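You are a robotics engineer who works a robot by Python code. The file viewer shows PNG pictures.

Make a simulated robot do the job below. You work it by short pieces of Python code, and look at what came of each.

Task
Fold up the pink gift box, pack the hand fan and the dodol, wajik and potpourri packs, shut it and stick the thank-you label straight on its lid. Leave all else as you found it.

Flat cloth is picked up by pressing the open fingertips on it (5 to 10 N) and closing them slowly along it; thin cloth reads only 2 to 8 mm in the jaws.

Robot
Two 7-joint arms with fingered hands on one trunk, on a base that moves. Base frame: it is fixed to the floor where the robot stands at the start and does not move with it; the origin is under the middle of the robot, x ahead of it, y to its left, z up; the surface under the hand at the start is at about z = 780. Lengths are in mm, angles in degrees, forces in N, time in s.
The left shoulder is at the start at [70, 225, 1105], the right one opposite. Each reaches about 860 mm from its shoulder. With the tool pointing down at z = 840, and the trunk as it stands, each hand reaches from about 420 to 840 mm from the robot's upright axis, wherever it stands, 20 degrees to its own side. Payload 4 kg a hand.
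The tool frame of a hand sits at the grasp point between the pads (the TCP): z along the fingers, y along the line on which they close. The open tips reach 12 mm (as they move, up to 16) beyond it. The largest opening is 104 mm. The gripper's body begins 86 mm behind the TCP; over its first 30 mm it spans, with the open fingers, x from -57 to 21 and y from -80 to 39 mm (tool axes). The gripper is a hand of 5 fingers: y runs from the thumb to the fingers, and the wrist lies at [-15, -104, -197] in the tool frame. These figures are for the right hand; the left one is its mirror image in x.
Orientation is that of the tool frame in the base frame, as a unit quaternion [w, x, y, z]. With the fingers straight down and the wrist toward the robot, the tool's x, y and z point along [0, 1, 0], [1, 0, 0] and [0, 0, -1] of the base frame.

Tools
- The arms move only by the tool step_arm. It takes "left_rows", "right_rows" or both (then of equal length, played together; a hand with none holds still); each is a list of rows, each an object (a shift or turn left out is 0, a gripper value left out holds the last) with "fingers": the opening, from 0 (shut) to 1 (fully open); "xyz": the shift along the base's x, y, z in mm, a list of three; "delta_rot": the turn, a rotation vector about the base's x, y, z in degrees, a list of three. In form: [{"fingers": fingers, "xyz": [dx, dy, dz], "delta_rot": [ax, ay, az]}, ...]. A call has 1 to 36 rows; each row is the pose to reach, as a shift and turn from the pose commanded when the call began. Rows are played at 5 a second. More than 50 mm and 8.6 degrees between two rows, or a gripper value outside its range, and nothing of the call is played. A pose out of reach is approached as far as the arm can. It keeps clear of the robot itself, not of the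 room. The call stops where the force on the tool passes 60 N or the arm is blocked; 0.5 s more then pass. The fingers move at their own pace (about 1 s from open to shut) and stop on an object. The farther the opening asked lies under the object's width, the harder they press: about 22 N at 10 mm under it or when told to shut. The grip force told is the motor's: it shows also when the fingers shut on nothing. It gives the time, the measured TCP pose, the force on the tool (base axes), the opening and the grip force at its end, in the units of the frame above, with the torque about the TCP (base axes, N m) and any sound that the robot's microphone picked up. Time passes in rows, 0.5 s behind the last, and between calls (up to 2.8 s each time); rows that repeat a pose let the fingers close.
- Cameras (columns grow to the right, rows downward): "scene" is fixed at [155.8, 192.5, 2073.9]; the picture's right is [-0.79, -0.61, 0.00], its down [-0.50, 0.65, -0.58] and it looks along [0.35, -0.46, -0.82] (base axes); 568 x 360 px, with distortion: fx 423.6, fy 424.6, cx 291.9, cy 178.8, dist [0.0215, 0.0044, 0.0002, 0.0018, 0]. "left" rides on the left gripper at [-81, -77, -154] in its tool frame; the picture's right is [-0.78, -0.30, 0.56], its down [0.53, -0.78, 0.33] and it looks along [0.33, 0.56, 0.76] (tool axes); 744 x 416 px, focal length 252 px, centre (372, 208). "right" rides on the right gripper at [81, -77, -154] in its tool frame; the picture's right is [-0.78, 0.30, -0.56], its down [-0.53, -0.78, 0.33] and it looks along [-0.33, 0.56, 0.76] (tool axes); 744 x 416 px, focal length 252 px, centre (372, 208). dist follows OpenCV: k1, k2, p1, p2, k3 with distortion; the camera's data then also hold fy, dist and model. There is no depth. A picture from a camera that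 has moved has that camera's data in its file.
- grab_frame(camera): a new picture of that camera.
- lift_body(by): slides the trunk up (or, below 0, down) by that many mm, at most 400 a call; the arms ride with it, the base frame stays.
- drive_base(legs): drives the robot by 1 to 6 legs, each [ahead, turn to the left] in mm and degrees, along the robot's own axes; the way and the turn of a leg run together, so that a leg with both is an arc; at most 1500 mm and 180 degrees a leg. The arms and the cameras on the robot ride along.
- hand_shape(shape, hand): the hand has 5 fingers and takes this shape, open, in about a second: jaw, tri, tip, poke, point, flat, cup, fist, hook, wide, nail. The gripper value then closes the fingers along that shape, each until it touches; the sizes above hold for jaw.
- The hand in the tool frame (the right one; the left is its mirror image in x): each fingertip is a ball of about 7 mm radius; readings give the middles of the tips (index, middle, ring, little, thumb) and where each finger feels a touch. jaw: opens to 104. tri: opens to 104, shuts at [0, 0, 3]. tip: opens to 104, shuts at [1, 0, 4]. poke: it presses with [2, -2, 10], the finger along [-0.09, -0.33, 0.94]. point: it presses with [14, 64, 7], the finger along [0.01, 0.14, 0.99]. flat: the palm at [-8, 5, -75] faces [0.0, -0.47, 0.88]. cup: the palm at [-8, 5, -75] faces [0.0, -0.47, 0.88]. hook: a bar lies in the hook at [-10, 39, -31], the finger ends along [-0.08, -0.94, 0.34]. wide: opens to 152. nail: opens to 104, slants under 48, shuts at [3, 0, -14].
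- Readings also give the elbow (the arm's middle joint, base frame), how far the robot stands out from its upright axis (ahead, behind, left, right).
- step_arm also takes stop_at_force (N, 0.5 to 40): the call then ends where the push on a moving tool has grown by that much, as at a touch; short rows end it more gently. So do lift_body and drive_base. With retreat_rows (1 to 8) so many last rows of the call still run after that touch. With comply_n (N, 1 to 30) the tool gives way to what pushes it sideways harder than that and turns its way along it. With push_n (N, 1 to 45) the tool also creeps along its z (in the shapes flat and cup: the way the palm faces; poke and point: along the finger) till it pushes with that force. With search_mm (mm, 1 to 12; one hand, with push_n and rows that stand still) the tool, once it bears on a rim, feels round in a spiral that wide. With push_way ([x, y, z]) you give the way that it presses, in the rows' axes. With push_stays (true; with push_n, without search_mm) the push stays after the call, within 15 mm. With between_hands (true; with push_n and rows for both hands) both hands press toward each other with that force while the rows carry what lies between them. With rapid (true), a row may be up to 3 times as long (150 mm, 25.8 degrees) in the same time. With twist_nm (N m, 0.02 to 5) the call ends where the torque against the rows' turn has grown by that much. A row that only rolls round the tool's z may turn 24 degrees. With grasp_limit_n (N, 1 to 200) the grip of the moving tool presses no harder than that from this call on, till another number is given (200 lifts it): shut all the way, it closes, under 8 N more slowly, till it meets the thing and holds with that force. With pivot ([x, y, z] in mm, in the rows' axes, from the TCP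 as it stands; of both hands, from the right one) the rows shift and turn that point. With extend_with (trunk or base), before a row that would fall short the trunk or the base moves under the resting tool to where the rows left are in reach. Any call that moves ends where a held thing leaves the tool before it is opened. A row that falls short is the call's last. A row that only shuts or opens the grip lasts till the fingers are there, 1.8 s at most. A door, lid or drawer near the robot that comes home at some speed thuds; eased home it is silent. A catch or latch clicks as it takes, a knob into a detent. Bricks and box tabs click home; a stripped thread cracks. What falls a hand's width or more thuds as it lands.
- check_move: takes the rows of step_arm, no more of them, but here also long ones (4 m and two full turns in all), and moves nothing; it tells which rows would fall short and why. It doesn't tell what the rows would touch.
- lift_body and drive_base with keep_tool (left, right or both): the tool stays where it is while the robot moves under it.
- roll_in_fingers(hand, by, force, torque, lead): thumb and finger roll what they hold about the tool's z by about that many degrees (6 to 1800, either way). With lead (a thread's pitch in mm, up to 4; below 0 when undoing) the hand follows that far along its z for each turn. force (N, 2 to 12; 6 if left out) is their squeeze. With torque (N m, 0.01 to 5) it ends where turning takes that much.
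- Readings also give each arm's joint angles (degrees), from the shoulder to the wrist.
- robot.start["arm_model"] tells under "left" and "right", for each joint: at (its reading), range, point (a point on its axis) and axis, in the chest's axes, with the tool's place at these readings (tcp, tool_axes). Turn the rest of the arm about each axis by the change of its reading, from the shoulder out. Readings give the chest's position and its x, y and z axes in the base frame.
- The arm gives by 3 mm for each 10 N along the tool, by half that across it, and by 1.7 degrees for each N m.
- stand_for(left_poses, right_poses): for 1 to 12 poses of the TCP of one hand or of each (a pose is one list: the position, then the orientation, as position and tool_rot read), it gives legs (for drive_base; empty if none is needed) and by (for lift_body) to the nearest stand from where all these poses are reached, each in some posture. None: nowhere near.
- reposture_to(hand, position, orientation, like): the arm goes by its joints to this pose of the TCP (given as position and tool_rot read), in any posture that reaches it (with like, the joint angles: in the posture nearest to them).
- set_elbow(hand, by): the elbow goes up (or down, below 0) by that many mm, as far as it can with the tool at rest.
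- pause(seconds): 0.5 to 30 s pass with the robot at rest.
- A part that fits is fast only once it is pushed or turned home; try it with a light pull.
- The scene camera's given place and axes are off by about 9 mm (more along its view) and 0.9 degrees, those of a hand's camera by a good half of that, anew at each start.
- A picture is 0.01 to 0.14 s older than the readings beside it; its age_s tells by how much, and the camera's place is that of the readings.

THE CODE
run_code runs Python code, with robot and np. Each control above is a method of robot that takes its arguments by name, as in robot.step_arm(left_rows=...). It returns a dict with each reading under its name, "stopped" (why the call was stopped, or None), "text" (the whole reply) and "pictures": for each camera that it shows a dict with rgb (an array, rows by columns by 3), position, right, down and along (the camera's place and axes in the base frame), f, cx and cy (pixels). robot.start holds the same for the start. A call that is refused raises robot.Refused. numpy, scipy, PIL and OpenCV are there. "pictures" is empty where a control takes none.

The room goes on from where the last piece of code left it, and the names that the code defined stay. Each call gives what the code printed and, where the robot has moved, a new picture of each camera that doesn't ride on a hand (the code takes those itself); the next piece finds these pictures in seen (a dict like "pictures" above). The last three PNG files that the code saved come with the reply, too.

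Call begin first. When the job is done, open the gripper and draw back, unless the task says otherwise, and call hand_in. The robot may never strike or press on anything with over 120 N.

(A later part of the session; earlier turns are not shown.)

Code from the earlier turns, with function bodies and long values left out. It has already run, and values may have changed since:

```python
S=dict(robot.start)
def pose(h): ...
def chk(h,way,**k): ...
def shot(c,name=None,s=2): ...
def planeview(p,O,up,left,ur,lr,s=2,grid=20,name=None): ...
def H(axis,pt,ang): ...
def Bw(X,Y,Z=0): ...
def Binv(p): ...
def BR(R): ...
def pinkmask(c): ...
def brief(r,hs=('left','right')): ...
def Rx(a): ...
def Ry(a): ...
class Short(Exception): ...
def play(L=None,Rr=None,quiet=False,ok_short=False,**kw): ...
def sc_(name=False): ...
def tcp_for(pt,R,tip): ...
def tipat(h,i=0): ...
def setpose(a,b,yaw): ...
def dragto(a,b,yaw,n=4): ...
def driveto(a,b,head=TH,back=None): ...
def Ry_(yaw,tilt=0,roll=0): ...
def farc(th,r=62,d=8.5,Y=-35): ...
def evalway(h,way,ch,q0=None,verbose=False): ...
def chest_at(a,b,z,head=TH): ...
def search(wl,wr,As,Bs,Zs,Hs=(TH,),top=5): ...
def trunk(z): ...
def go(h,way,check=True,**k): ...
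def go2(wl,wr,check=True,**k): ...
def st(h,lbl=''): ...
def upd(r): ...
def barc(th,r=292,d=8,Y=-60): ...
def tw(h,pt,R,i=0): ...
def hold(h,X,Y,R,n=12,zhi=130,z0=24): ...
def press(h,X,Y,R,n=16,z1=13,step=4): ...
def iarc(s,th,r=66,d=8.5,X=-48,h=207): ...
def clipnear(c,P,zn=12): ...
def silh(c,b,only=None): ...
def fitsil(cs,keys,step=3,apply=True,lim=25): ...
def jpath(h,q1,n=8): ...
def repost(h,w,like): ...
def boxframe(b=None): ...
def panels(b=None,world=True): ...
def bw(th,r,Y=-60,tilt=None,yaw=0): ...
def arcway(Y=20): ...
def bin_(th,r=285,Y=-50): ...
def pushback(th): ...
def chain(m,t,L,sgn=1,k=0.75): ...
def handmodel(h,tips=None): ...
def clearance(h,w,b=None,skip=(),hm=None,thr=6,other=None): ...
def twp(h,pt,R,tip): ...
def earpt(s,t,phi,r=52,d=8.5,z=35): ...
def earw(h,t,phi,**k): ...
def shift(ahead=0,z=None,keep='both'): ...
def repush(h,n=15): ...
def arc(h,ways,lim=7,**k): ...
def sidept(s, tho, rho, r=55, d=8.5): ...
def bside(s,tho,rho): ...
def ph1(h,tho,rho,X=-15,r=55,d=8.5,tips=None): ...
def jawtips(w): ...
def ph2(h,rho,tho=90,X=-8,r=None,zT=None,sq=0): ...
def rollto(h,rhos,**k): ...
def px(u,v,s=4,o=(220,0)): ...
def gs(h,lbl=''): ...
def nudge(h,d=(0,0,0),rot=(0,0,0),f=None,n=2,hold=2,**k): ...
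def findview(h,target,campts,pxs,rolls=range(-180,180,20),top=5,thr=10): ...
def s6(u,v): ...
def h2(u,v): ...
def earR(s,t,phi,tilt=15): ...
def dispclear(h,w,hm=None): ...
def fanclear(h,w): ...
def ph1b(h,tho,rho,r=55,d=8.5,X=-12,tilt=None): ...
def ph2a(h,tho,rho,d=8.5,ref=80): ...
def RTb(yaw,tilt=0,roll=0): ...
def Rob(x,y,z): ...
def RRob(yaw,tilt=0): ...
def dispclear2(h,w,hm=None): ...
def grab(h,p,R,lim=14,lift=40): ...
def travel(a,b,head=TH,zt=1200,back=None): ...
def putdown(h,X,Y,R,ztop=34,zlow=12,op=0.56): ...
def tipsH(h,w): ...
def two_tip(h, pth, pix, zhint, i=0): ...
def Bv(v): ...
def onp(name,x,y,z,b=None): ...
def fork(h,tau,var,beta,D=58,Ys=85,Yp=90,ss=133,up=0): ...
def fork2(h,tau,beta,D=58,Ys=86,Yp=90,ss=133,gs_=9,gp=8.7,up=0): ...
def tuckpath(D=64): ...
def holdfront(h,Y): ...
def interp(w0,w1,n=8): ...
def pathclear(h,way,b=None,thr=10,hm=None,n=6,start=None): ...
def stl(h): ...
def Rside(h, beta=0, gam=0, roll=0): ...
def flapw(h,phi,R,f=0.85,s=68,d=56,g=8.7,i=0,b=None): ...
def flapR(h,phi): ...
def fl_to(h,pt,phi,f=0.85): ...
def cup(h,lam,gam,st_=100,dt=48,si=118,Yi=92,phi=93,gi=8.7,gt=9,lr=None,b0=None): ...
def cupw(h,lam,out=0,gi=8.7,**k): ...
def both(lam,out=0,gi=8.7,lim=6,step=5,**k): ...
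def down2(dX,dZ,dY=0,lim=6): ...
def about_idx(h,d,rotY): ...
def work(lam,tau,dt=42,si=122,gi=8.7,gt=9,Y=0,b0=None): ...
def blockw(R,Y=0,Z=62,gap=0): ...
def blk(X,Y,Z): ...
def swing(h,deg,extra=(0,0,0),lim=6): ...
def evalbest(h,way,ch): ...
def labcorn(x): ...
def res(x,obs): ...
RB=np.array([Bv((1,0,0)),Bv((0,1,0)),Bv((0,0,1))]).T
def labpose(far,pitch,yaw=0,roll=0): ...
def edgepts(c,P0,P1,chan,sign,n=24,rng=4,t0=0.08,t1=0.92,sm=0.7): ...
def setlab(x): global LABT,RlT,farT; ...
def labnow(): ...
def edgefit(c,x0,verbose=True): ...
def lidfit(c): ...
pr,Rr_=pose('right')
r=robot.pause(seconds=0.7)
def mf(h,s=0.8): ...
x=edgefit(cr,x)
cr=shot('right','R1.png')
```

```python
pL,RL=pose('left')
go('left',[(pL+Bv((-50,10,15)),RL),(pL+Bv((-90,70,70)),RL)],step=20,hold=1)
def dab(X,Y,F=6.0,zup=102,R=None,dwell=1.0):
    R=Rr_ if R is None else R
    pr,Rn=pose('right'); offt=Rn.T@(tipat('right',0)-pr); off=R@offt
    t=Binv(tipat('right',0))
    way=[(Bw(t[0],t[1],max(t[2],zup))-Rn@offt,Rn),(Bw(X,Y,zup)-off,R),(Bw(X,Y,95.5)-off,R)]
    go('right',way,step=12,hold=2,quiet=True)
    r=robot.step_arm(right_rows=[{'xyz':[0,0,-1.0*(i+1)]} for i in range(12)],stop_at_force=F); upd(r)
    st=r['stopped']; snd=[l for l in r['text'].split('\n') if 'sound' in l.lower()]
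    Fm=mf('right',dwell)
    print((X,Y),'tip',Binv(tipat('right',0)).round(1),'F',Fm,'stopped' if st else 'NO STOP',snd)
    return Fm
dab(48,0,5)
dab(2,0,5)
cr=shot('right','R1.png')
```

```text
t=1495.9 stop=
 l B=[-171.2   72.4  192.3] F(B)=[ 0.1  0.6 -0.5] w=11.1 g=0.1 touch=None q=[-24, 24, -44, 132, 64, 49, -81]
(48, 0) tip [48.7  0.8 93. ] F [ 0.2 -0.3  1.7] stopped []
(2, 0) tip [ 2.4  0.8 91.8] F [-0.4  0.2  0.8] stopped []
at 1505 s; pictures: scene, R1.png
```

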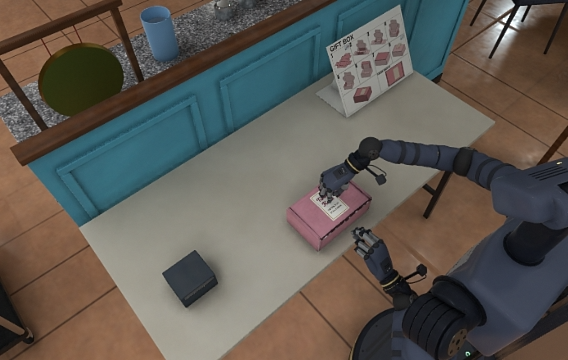

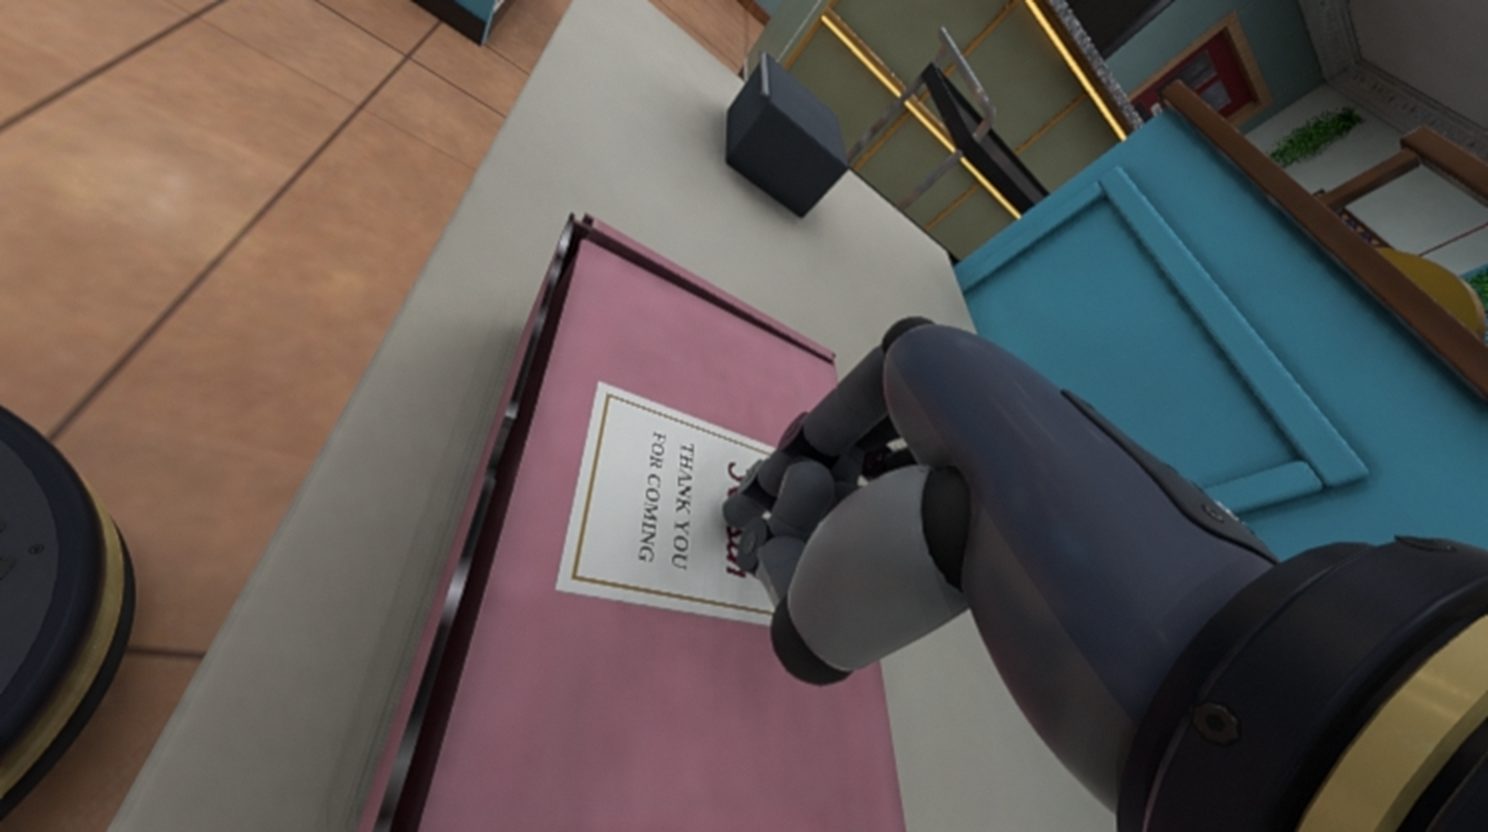

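```python
def firm(Ft=8.0,dz=0.9,nmax=7):
    out=[]
    for i in range(nmax):
        r=robot.step_arm(right_rows=[{'xyz':[0,0,-dz]}]*4); upd(r)
        F=RB.T@np.array(r['right_mean force']); out.append((round(float(Binv(tipat('right',0))[2]),1),round(float(F[2]),1)))
        snd=[l for l in r['text'].split('\n') if 'sound' in l.lower()]
        if snd: print(snd)
        if F[2]>=Ft: break
    print('  ',out,mf('right',1.0))
firm()
cr=shot('right','R1.png')
```

```text
[(91.6, 2.1), (91.6, 3.7), (91.5, 5.0), (90.9, 7.3), (90.6, 7.2), (90.4, 8.1)] [-0.8 -1.   8.7]
at 1512 s; pictures: scene, R1.png
```

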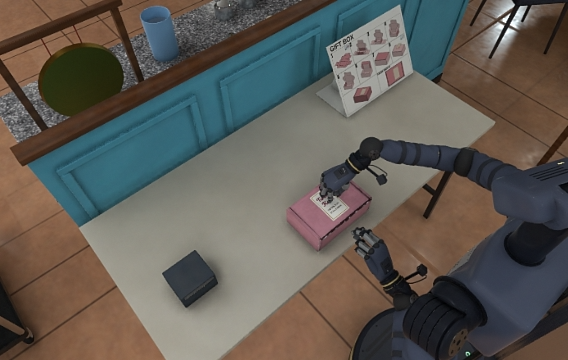

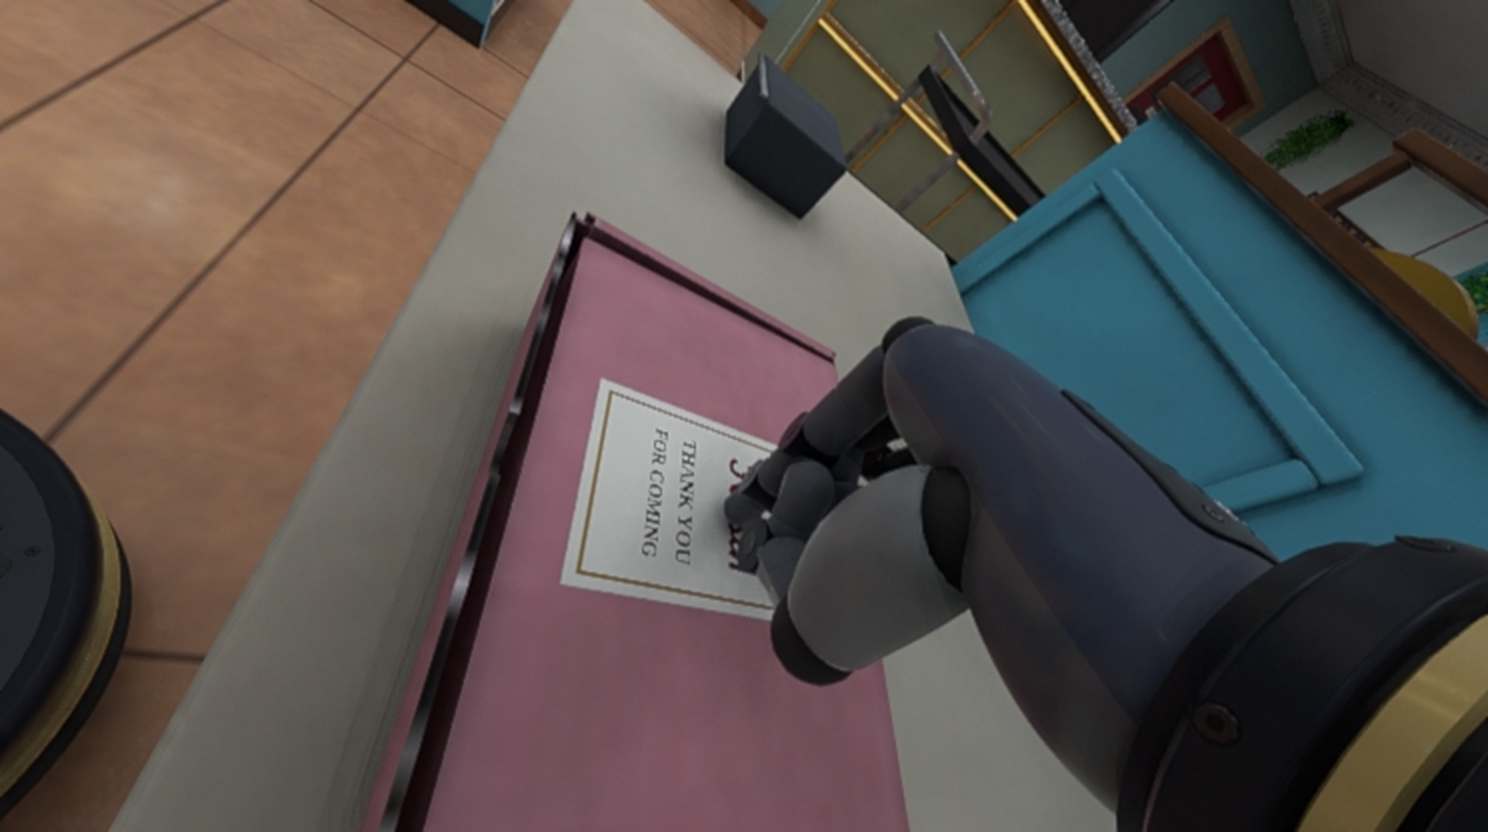

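```python
for X,Y,Ft in [(48,1,8),(48,29,8),(48,-27,8),(24,-27,8),(24,1,8),(24,29,8),(2,29,7),(2,-27,7)]:
    dab(X,Y,3,dwell=0.5); firm(Ft,dz=1.3,nmax=5)
cr=shot('right','R1.png')
```

```text
(48, 1) tip [49.2  0.6 93.4] F [ 0.3 -0.2  1.2] stopped []
   [(93.1, 3.1), (92.7, 4.9), (90.7, 7.4), (92.4, 9.3)] [-1.2 -2.7  8.9]
(48, 29) tip [50.9 29.9 91.9] F [ 0.7 -0.4  2. ] stopped []
   [(91.8, 3.4), (91.9, 5.6), (93.8, 6.3), (93.6, 6.6), (91.6, 10.2)] [-1.9 -3.9 10.8]
(48, -27) tip [ 47.9 -25.6  92. ] F [-0.2 -0.8  2.2] stopped []
   [(91.6, 4.5), (92.3, 6.8), (92.4, 9.9)] [ 1.6 -1.6  9.3]
(24, -27) tip [ 23.6 -27.1  91.5] F [-0.1  0.1  1.7] stopped []
   [(90.6, 2.4), (90.5, 5.1), (92.1, 6.6), (91.9, 8.1)] [-2.  -0.8  8.3]
(24, 1) tip [25.4  2.3 91.5] F [-0.1  0.5  1.5] stopped []
   [(91.8, 3.5), (91.5, 6.2), (90.2, 7.1), (90.4, 7.7), (91.4, 11.1)] [-1.6 -0.  11. ]
(24, 29) tip [24.5 27.7 91.1] F [-0.4 -0.1  0.6] stopped []
   [(91.6, 2.8), (91.7, 3.9), (91.4, 5.7), (91.4, 5.8), (91.7, 9.3)] [-1.7 -3.6  9.4]
(2, 29) tip [ 0.5 29.  92.6] F [ 0.2 -0.5  1. ] stopped []
   [(92.6, 2.3), (92.7, 3.9), (92.3, 4.6), (92.4, 4.5), (92.3, 6.6)] [1.  0.8 6.2]
(2, -27) tip [  5.  -20.7  91.8] F [0.2 0.3 0.6] stopped []
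   [(91.7, 1.8), (91.8, 4.2), (91.7, 6.4), (93.1, 8.5)] [ 0.5 -0.1  8.3]
at 1586 s; pictures: scene, R1.png
```

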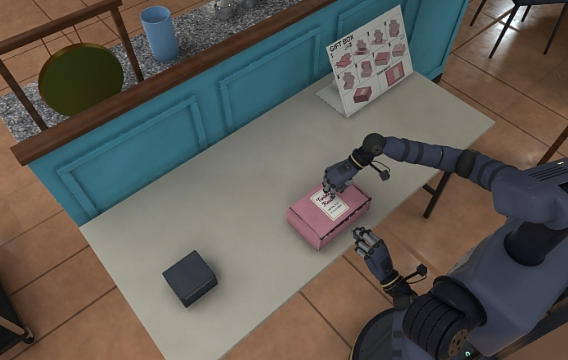

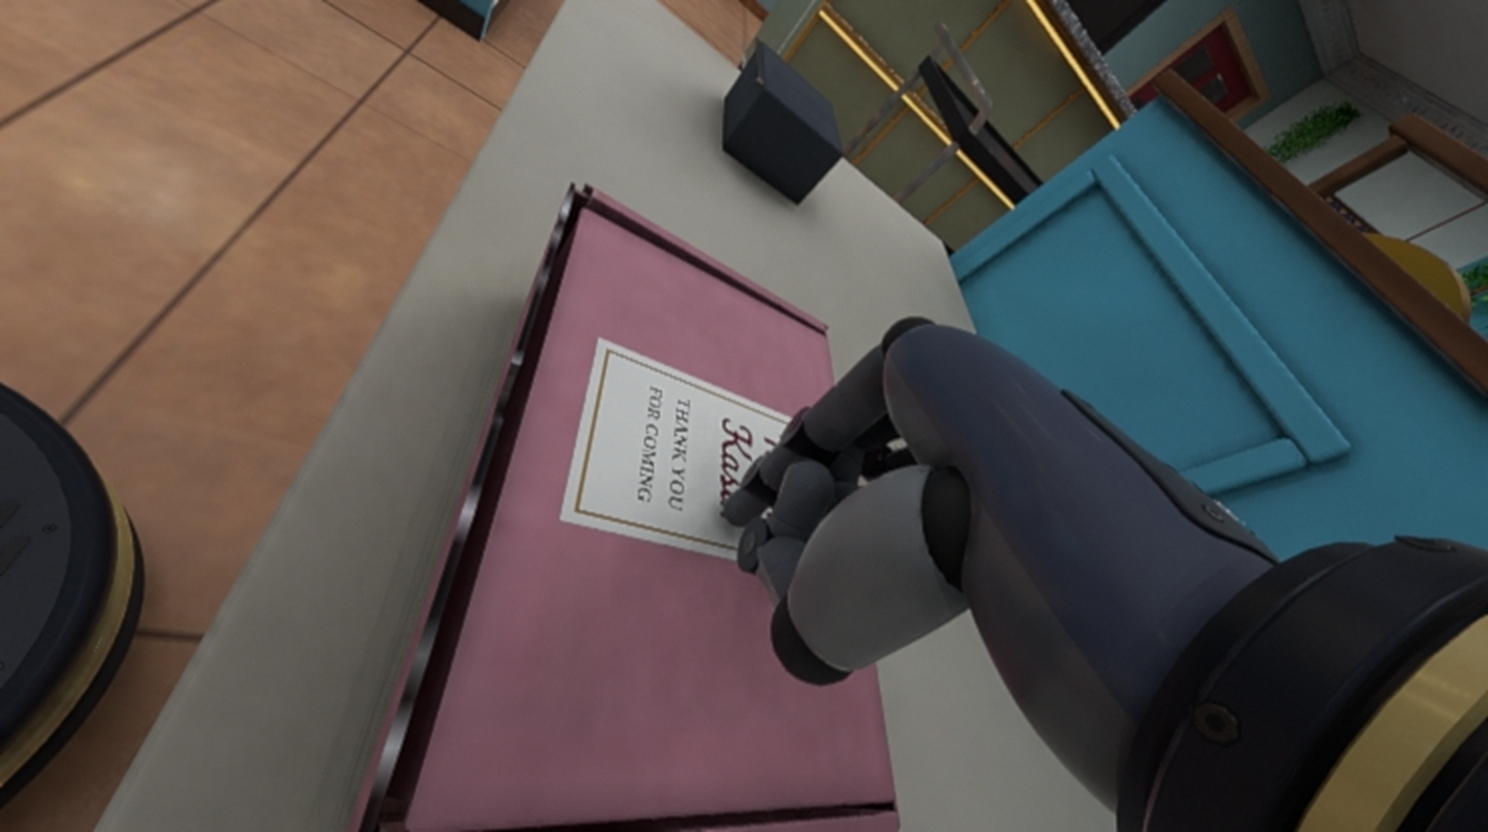

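```python
OFFT=np.array([2.,0.3,3.3])
def dab(X,Y,F=3.0,zup=102,dwell=0.5):
    R=Rr_; pr,Rn=pose('right'); off=R@OFFT
    t=Binv(pr+Rn@OFFT)
    way=[(Bw(t[0],t[1],max(t[2],zup))-Rn@OFFT,Rn),(Bw(X,Y,zup)-off,R),(Bw(X,Y,95.5)-off,R)]
    go('right',way,step=12,hold=2,quiet=True)
    r=robot.step_arm(right_rows=[{'xyz':[0,0,-1.0*(i+1)]} for i in range(12)],stop_at_force=F); upd(r)
    print((X,Y),'tip',Binv(tipat('right',0)).round(1),'stopped' if r['stopped'] else 'NO STOP')
for X,Y,Ft in [(2,-27,7),(-21,-27,7),(-21,1,7),(-21,29,7),(-44,29,6),(-44,1,6),(-44,-27,6)]:
    dab(X,Y); firm(Ft,dz=1.3,nmax=6)
pr,Rn=pose('right')
go('right',[(pr+Bv((0,0,25)),Rn),(Bw(70,-40,185),Rr_)],step=20,hold=3)
cr=shot('right','R1.png')
x=edgefit(cr,[2,1,85,0,-1,0]); lidfit(cr)
planeview(cr,Bw(0,0,84),Bv((1,0,0)),Bv((0,1,0)),(-100,100),(-135,135),s=4,name='PV.png')
```

```text
(2, -27) tip [  1.9 -25.5  89.9] stopped
   [(90.6, 3.6), (90.5, 5.6), (91.7, 7.1)] [-0.4  1.3  7.5]
(-21, -27) tip [-19.5 -27.7  91.7] stopped
   [(90.8, 2.3), (90.9, 5.7), (90.3, 7.0), (90.9, 9.3)] [ 0.7 -2.3  9.5]
(-21, 1) tip [-21.5   3.1  91.5] stopped
   [(92.9, 4.5), (90.9, 4.8), (90.2, 5.0), (89.9, 6.5), (89.9, 8.5)] [-0.1  2.1  8.1]
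(-21, 29) tip [-19.8  27.5  90.8] stopped
   [(90.2, 2.1), (90.9, 4.4), (90.4, 6.8), (91.0, 7.8)] [-0.3 -1.2  7.7]
(-44, 29) tip [-43.3  28.9  89.9] stopped
   [(89.8, 3.1), (90.5, 4.3), (89.9, 6.8)] [-0.4 -1.2  7.4]
(-44, 1) tip [-46.   -1.7  89.3] stopped
   [(89.5, 3.1), (89.6, 3.9), (88.5, 6.2)] [-0.8 -1.4  6.5]
(-44, -27) tip [-45.4 -25.1  90.6] stopped
   [(90.6, 1.7), (90.6, 5.4), (89.3, 6.9)] [-0.5 -0.6  7.5]
t=1643.9 stop=
 r B=[ 70.2 -44.4 181.3] F(B)=[-0.1 -0.2  0.3] w=0.0 g=0.0 touch=None q=[63, 20, -48, 74, 82, -72, -37]
edgefit [ 0.1  0.9 85.8 -0.4 -1.4  0.5] rms 0.05 {'FL': [57.6, 38.5, 87.6], 'FR': [57.1, -37.5, 86.9], 'NL': [-56.9, 39.3, 84.8], 'NR': [-57.4, -36.7, 84.1]}
far X 77.0 yaw 0.09
near X -74.44 yaw 0.14
right Y -109.72 yaw -0.05
at 1644 s; pictures: scene, R1.png, PV.png
```

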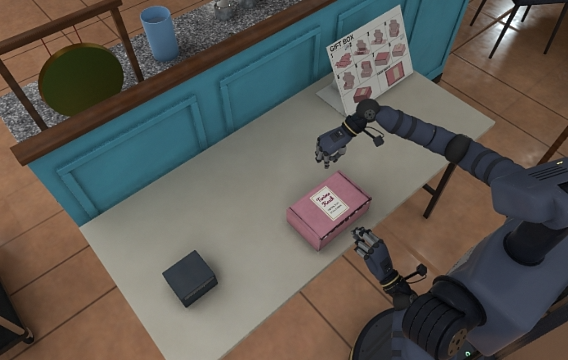

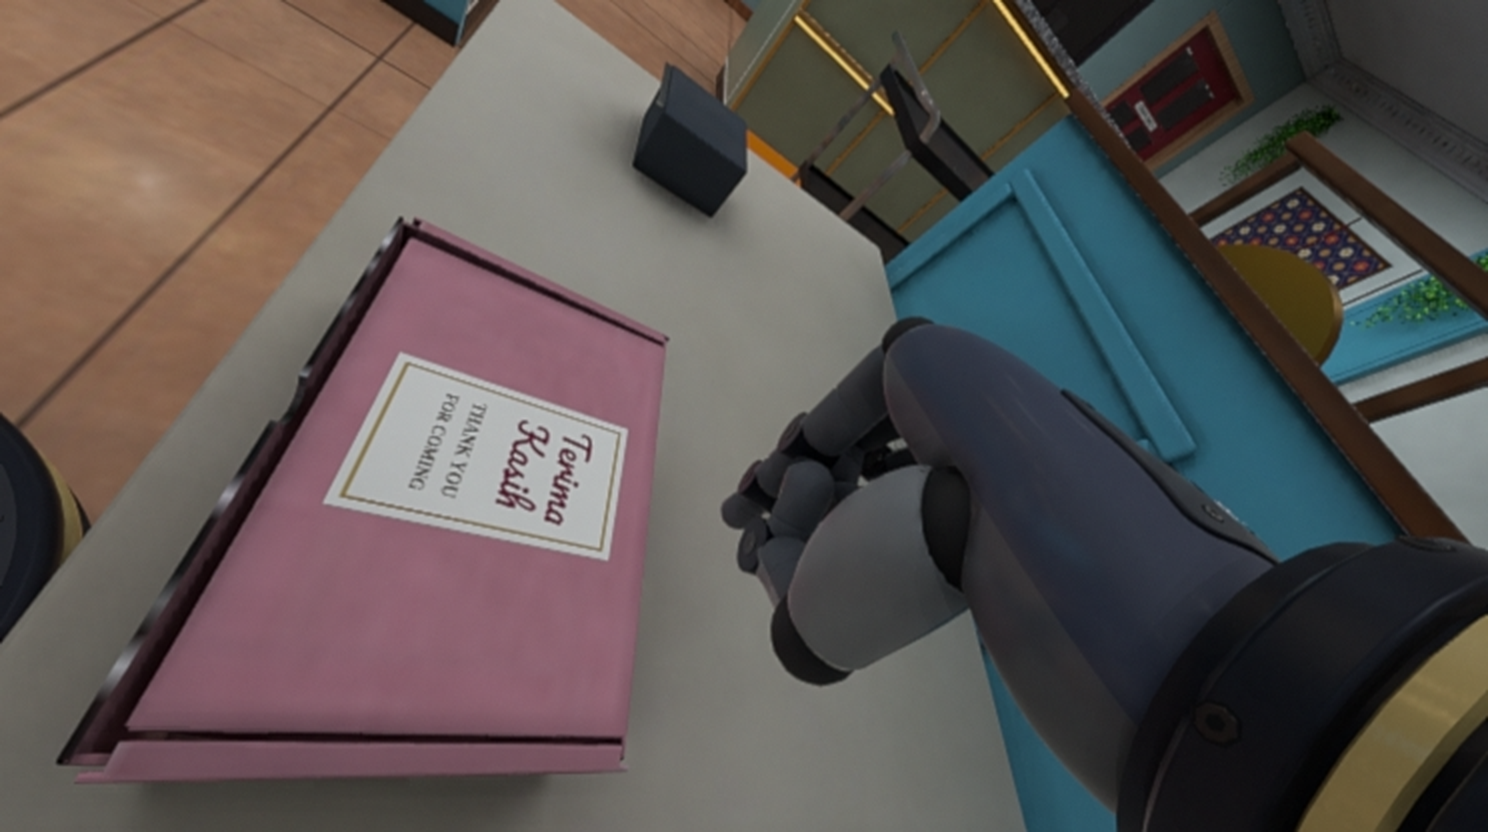

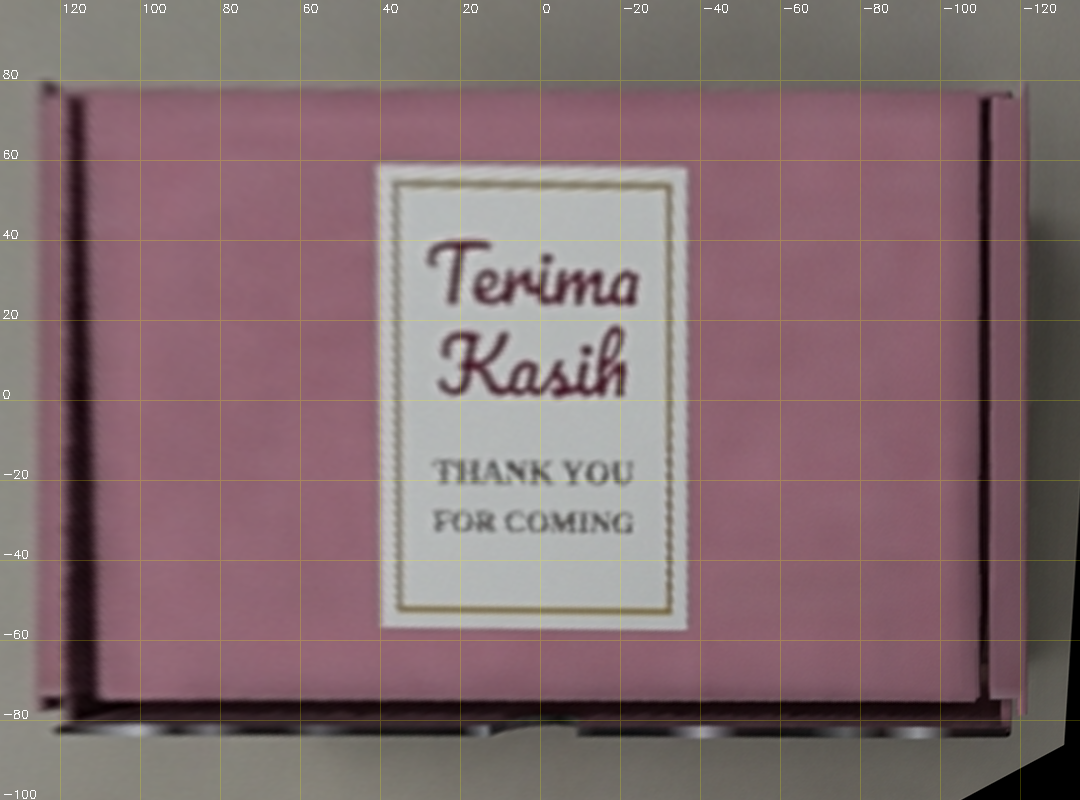

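```python
x_before=x.copy()
go('right',[(Bw(0,0,125)-Rr_@OFFT,Rr_)],step=20,hold=1,quiet=True)
dab(-5,0,2); firm(2.0,dz=0.7,nmax=4)
for i in range(4):
    nudge('right',d=(2,0,0),n=2,hold=3)
pr,Rn=pose('right')
go('right',[(pr+Bv((0,0,25)),Rn),(Bw(70,-40,185),Rr_)],step=20,hold=3)
cr=shot('right',False)
x=edgefit(cr,x); lidfit(cr)
planeview(cr,Bw(0,0,84),Bv((1,0,0)),Bv((0,1,0)),(-100,100),(-135,135),s=4,name='PV.png')
```

```text
(-5, 0) tip [-7.1 -0.1 91.1] stopped
   [(90.7, 1.4), (90.3, 3.4)] [-1.4 -0.5  3.3]
 [-2.3 -0.5 93.1] w 0.0 g 0.1 F [0.9 0.7 3.8] M [0. 0. 0.] []
 [-1.4 -0.1 93.2] w 0.0 g 0.0 F [-1.8 -0.5  3.1] M [ 0.  0. -0.] []
 [ 1.  -1.2 94. ] w 0.0 g 0.0 F [-2.   0.2  4.4] M [0.  0.1 0. ] []
 [ 4.1 -1.2 93.7] w 0.0 g 0.0 F [-0.2  1.2  3.8] M [ 0.  0. -0.] []
t=1659.9 stop=
 r B=[ 70.9 -40.9 182.7] F(B)=[-0.4  0.5  0.7] w=0.0 g=0.1 touch=None q=[63, 19, -47, 73, 82, -72, -38]
edgefit [ 1.   0.7 85.1 -0.4 -1.4  0.6] rms 0.05 {'FL': [58.5, 38.3, 86.9], 'FR': [58.0, -37.7, 86.1], 'NL': [-56.0, 39.2, 84.1], 'NR': [-56.5, -36.8, 83.3]}
far X 77.49 yaw 0.16
near X -74.27 yaw 0.1
right Y -109.92 yaw -0.04
at 1660 s; pictures: scene, PV.png
```

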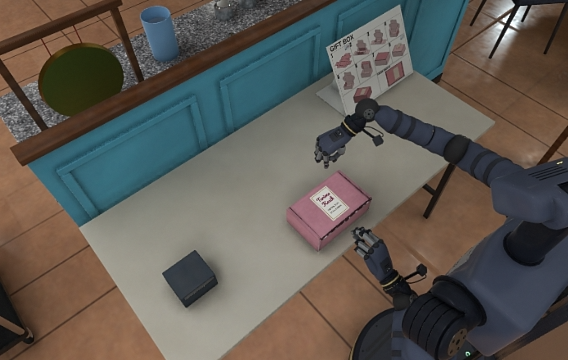

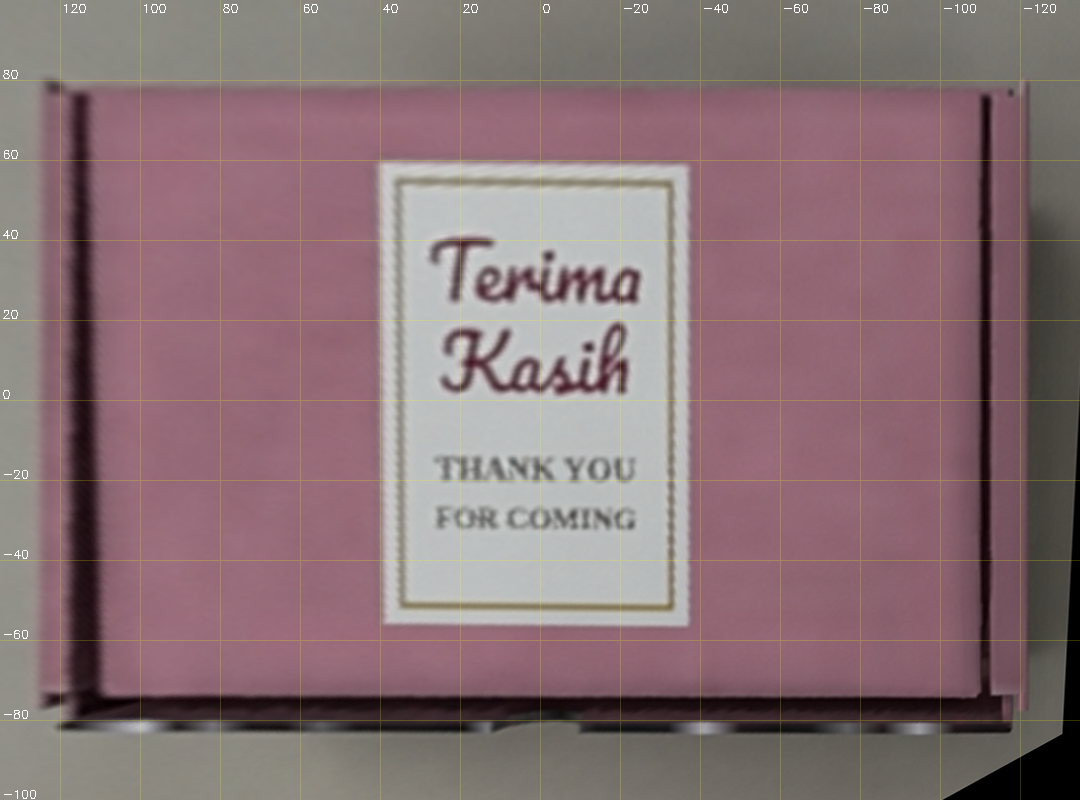

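```python
go('right',[(Bw(0,0,125)-Rr_@OFFT,Rr_)],step=20,hold=1,quiet=True)
def stroke(Y,X0=-48,X1=51,F=4.5):
    dab(X0,Y,2)
    n=20; d=Bv((X1-X0,0,0))
    rows=[{'xyz':[0,0,0]}]*4+[{'xyz':(d*(i+1)/n).tolist()} for i in range(n)]
    r=robot.step_arm(right_rows=rows,push_n=F,push_way=[0,0,-1]); upd(r)
    print('  end',Binv(tipat('right',0)).round(1),r['stopped'],np.round(RB.T@np.array(r['right_wrist_force']),1))
    pr,Rn=pose('right'); go('right',[(pr+Bv((0,0,12)),Rn)],step=12,hold=0,quiet=True)
stroke(1)
go('right',[(Bw(70,-40,185),Rr_)],step=20,hold=3)
cr=shot('right',False)
x=edgefit(cr,x); lidfit(cr)
planeview(cr,Bw(0,0,84),Bv((1,0,0)),Bv((0,1,0)),(-100,100),(-135,135),s=4,name='PV.png')
```

```text
(-48, 1) tip [-47.2   0.9  90.6] stopped
  end [50.4 -0.  91.9] None [-1.4  0.6  4.2]
t=1673.4 stop=
 r B=[ 69.4 -39.8 183.7] F(B)=[-0.1 -0.5 -1.1] w=0.0 g=0.1 touch=None q=[63, 19, -47, 74, 81, -72, -37]
edgefit [ 1.3  1.4 85.  -0.4 -1.4  0.6] rms 0.06 {'FL': [58.8, 39.0, 86.9], 'FR': [58.3, -37.0, 86.1], 'NL': [-55.6, 39.8, 84.0], 'NR': [-56.2, -36.2, 83.2]}
far X 77.96 yaw -0.0
near X -74.01 yaw 0.07
right Y -109.24 yaw -0.01
at 1673 s; pictures: scene, PV.png
```

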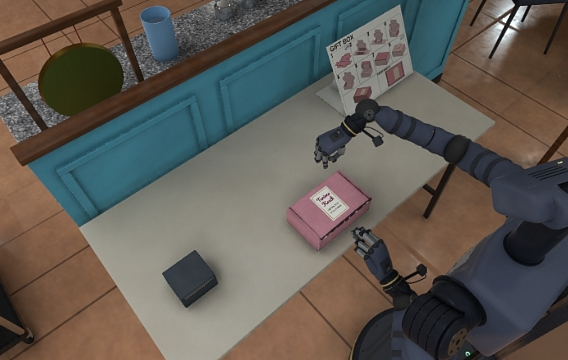

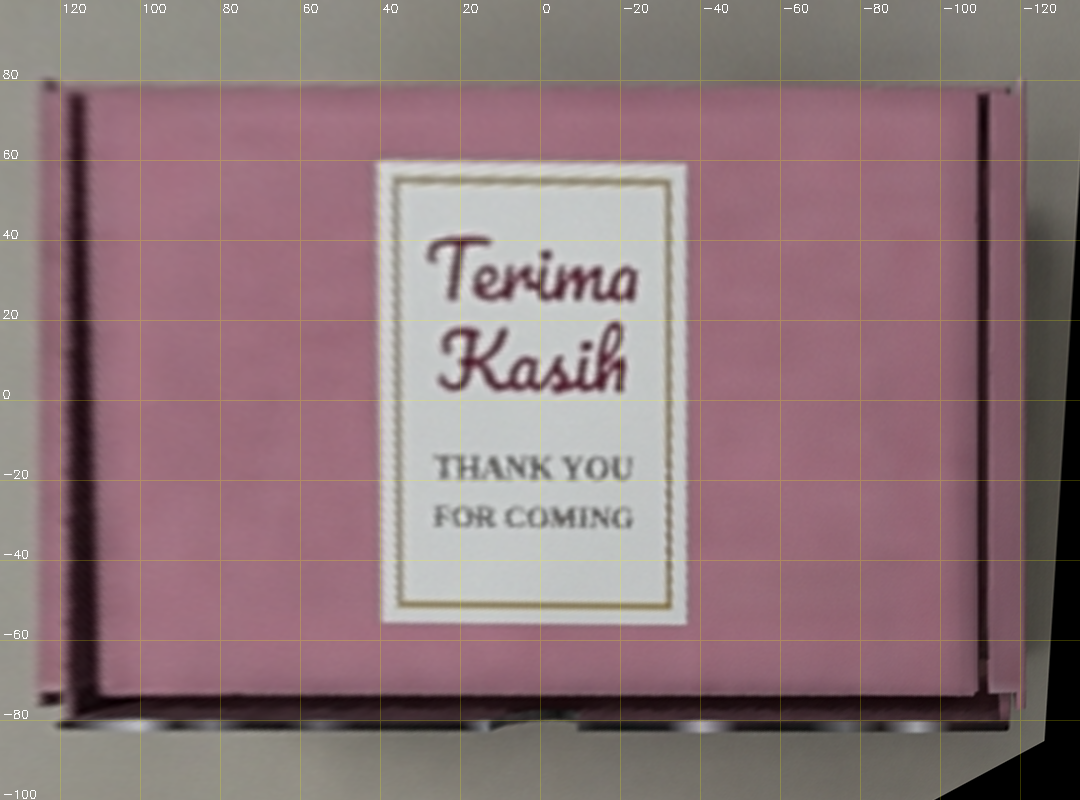

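```python
go('right',[(Bw(0,0,125)-Rr_@OFFT,Rr_)],step=20,hold=1,quiet=True)
for Y in (17,-15,32,-30): stroke(Y,F=5)
go('right',[(Bw(70,-40,185),Rr_)],step=20,hold=3)
cr=shot('right','R1.png')
x=edgefit(cr,x); lidfit(cr)
planeview(cr,Bw(0,0,84),Bv((1,0,0)),Bv((0,1,0)),(-100,100),(-135,135),s=4,name='PV.png')
cl=shot('left','L1.png')
```

```text
(-48, 17) tip [-50.   14.2  89.5] stopped
  end [47.3 17.2 92.2] None [-2.   0.5  4.9]
(-48, -15) tip [-45.9 -13.7  88.9] stopped
  end [ 50.2 -15.   93.2] None [-2.8  0.4  5.3]
(-48, 32) tip [-48.   32.8  89.3] stopped
  end [49.9 34.  93.1] None [-3.4  1.9  7.5]
(-48, -30) tip [-48.3 -32.4  89.4] stopped
  end [ 52.6 -28.8  92.4] None [-1.  -0.2  4.8]
t=1719.6 stop=
 r B=[ 69.  -40.8 183.8] F(B)=[1.2 0.  0.8] w=0.0 g=0.1 touch=None q=[62, 18, -46, 73, 80, -74, -38]
edgefit [ 1.8  0.7 82.4 -0.4 -1.5  0.5] rms 0.05 {'FL': [59.3, 38.3, 84.2], 'FR': [58.8, -37.7, 83.5], 'NL': [-55.1, 39.1, 81.2], 'NR': [-55.6, -36.9, 80.6]}
far X 77.1 yaw 0.14
near X -73.05 yaw 0.04
right Y -109.98 yaw -0.01
at 1720 s; pictures: scene, R1.png, PV.png, L1.png
```

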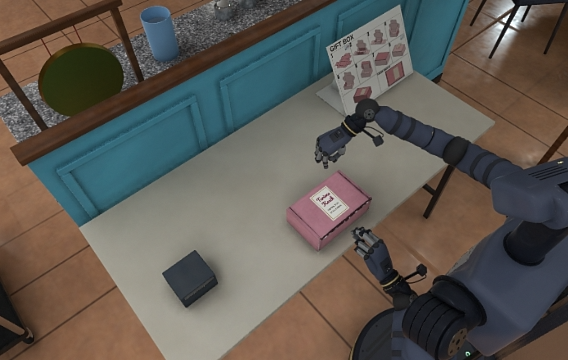

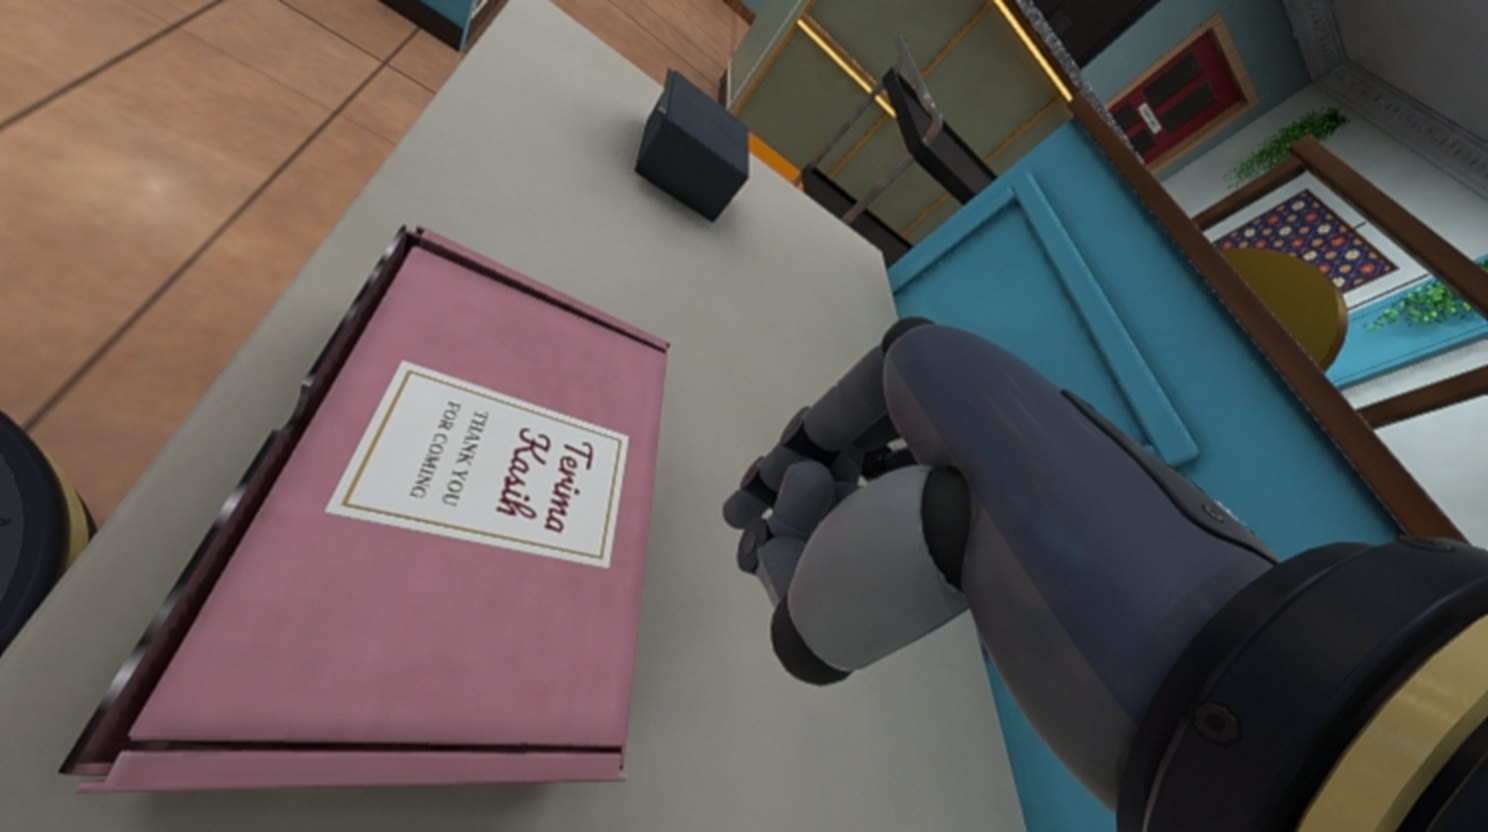

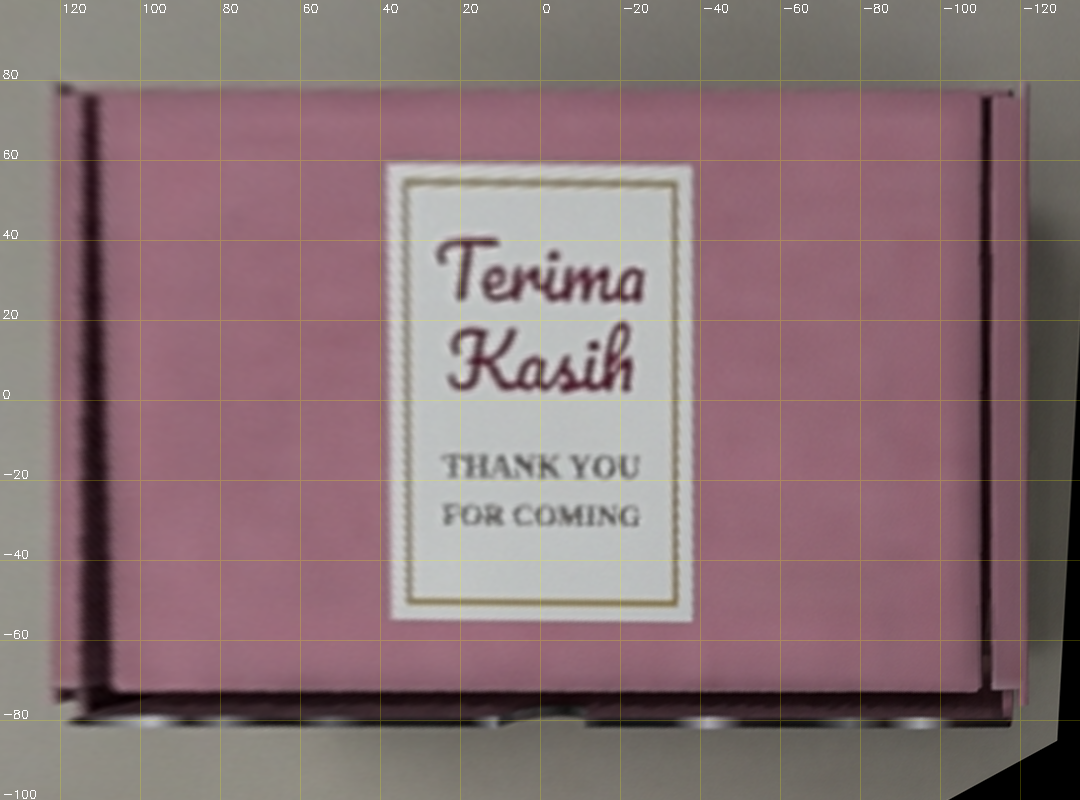

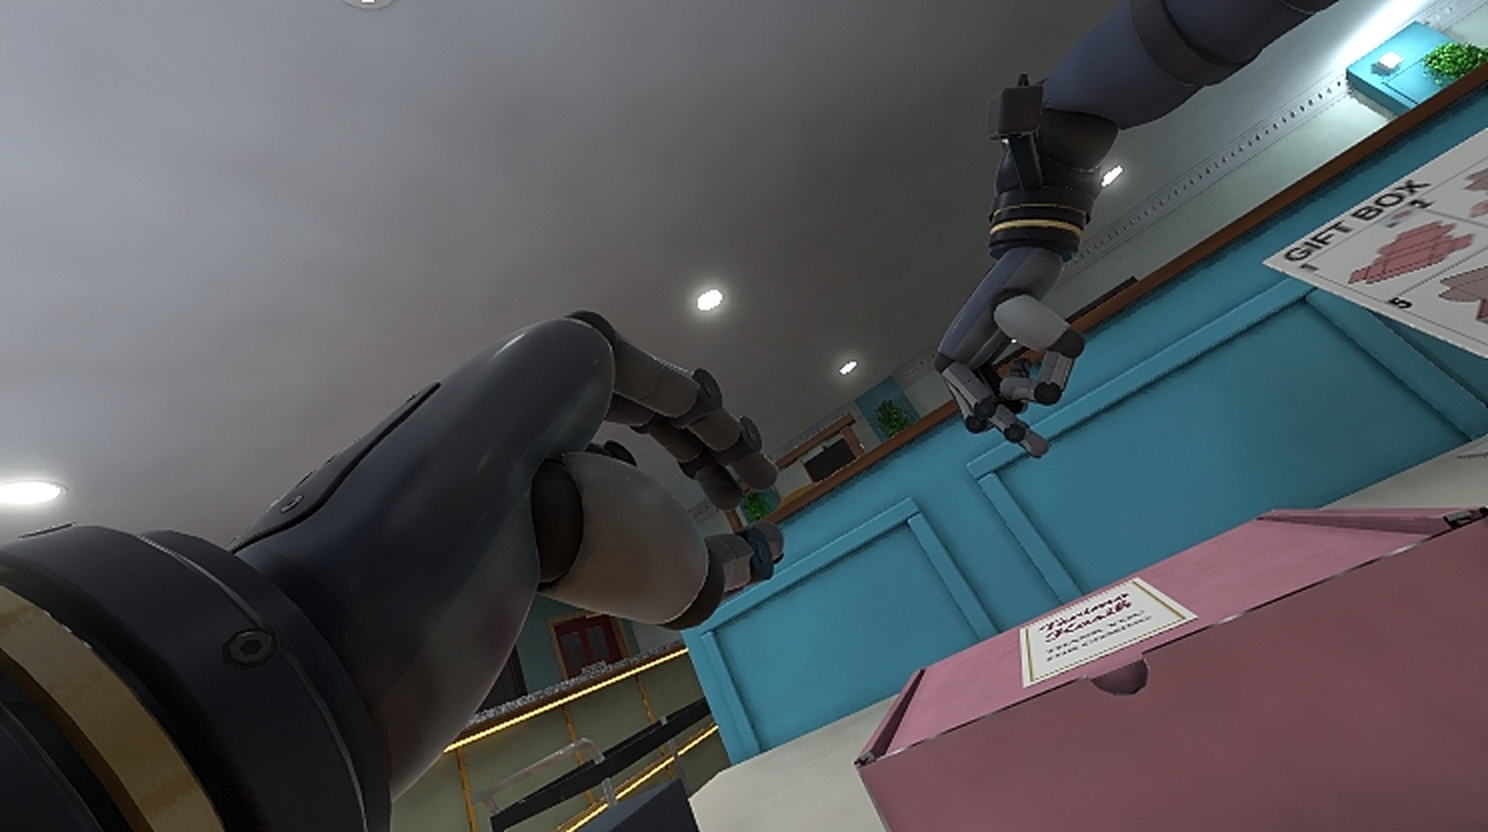

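```python
way=[(Bw(30,-150,240),Ry_(45,5)),(Bw(30,-330,260),Ry_(-10,10)),(Bw(70,-470,240),Ry_(-55,25))]
print(chk('right',way))
go('right',way,step=30,ang=6,hold=3)
cr=shot('right','R1.png')
```

```text
every row is in reach
right fingertips at the last pose, as now bent (base frame): [[500.0, -965.0, 1018.0], [480.0, -947.0, 1061.0], [463.0, -948.0, 1067.0], [450.0, -948.0, 1072.0], [495.0, -944.0, 1056.0]]
t=1725.1 stop=
 r B=[  68.7 -467.5  239.4] F(B)=[0.  0.  0.1] w=0.0 g=0.1 touch=None q=[53, 49, -42, 99, 5, -100, 72]
at 1725 s; pictures: scene, R1.png
```

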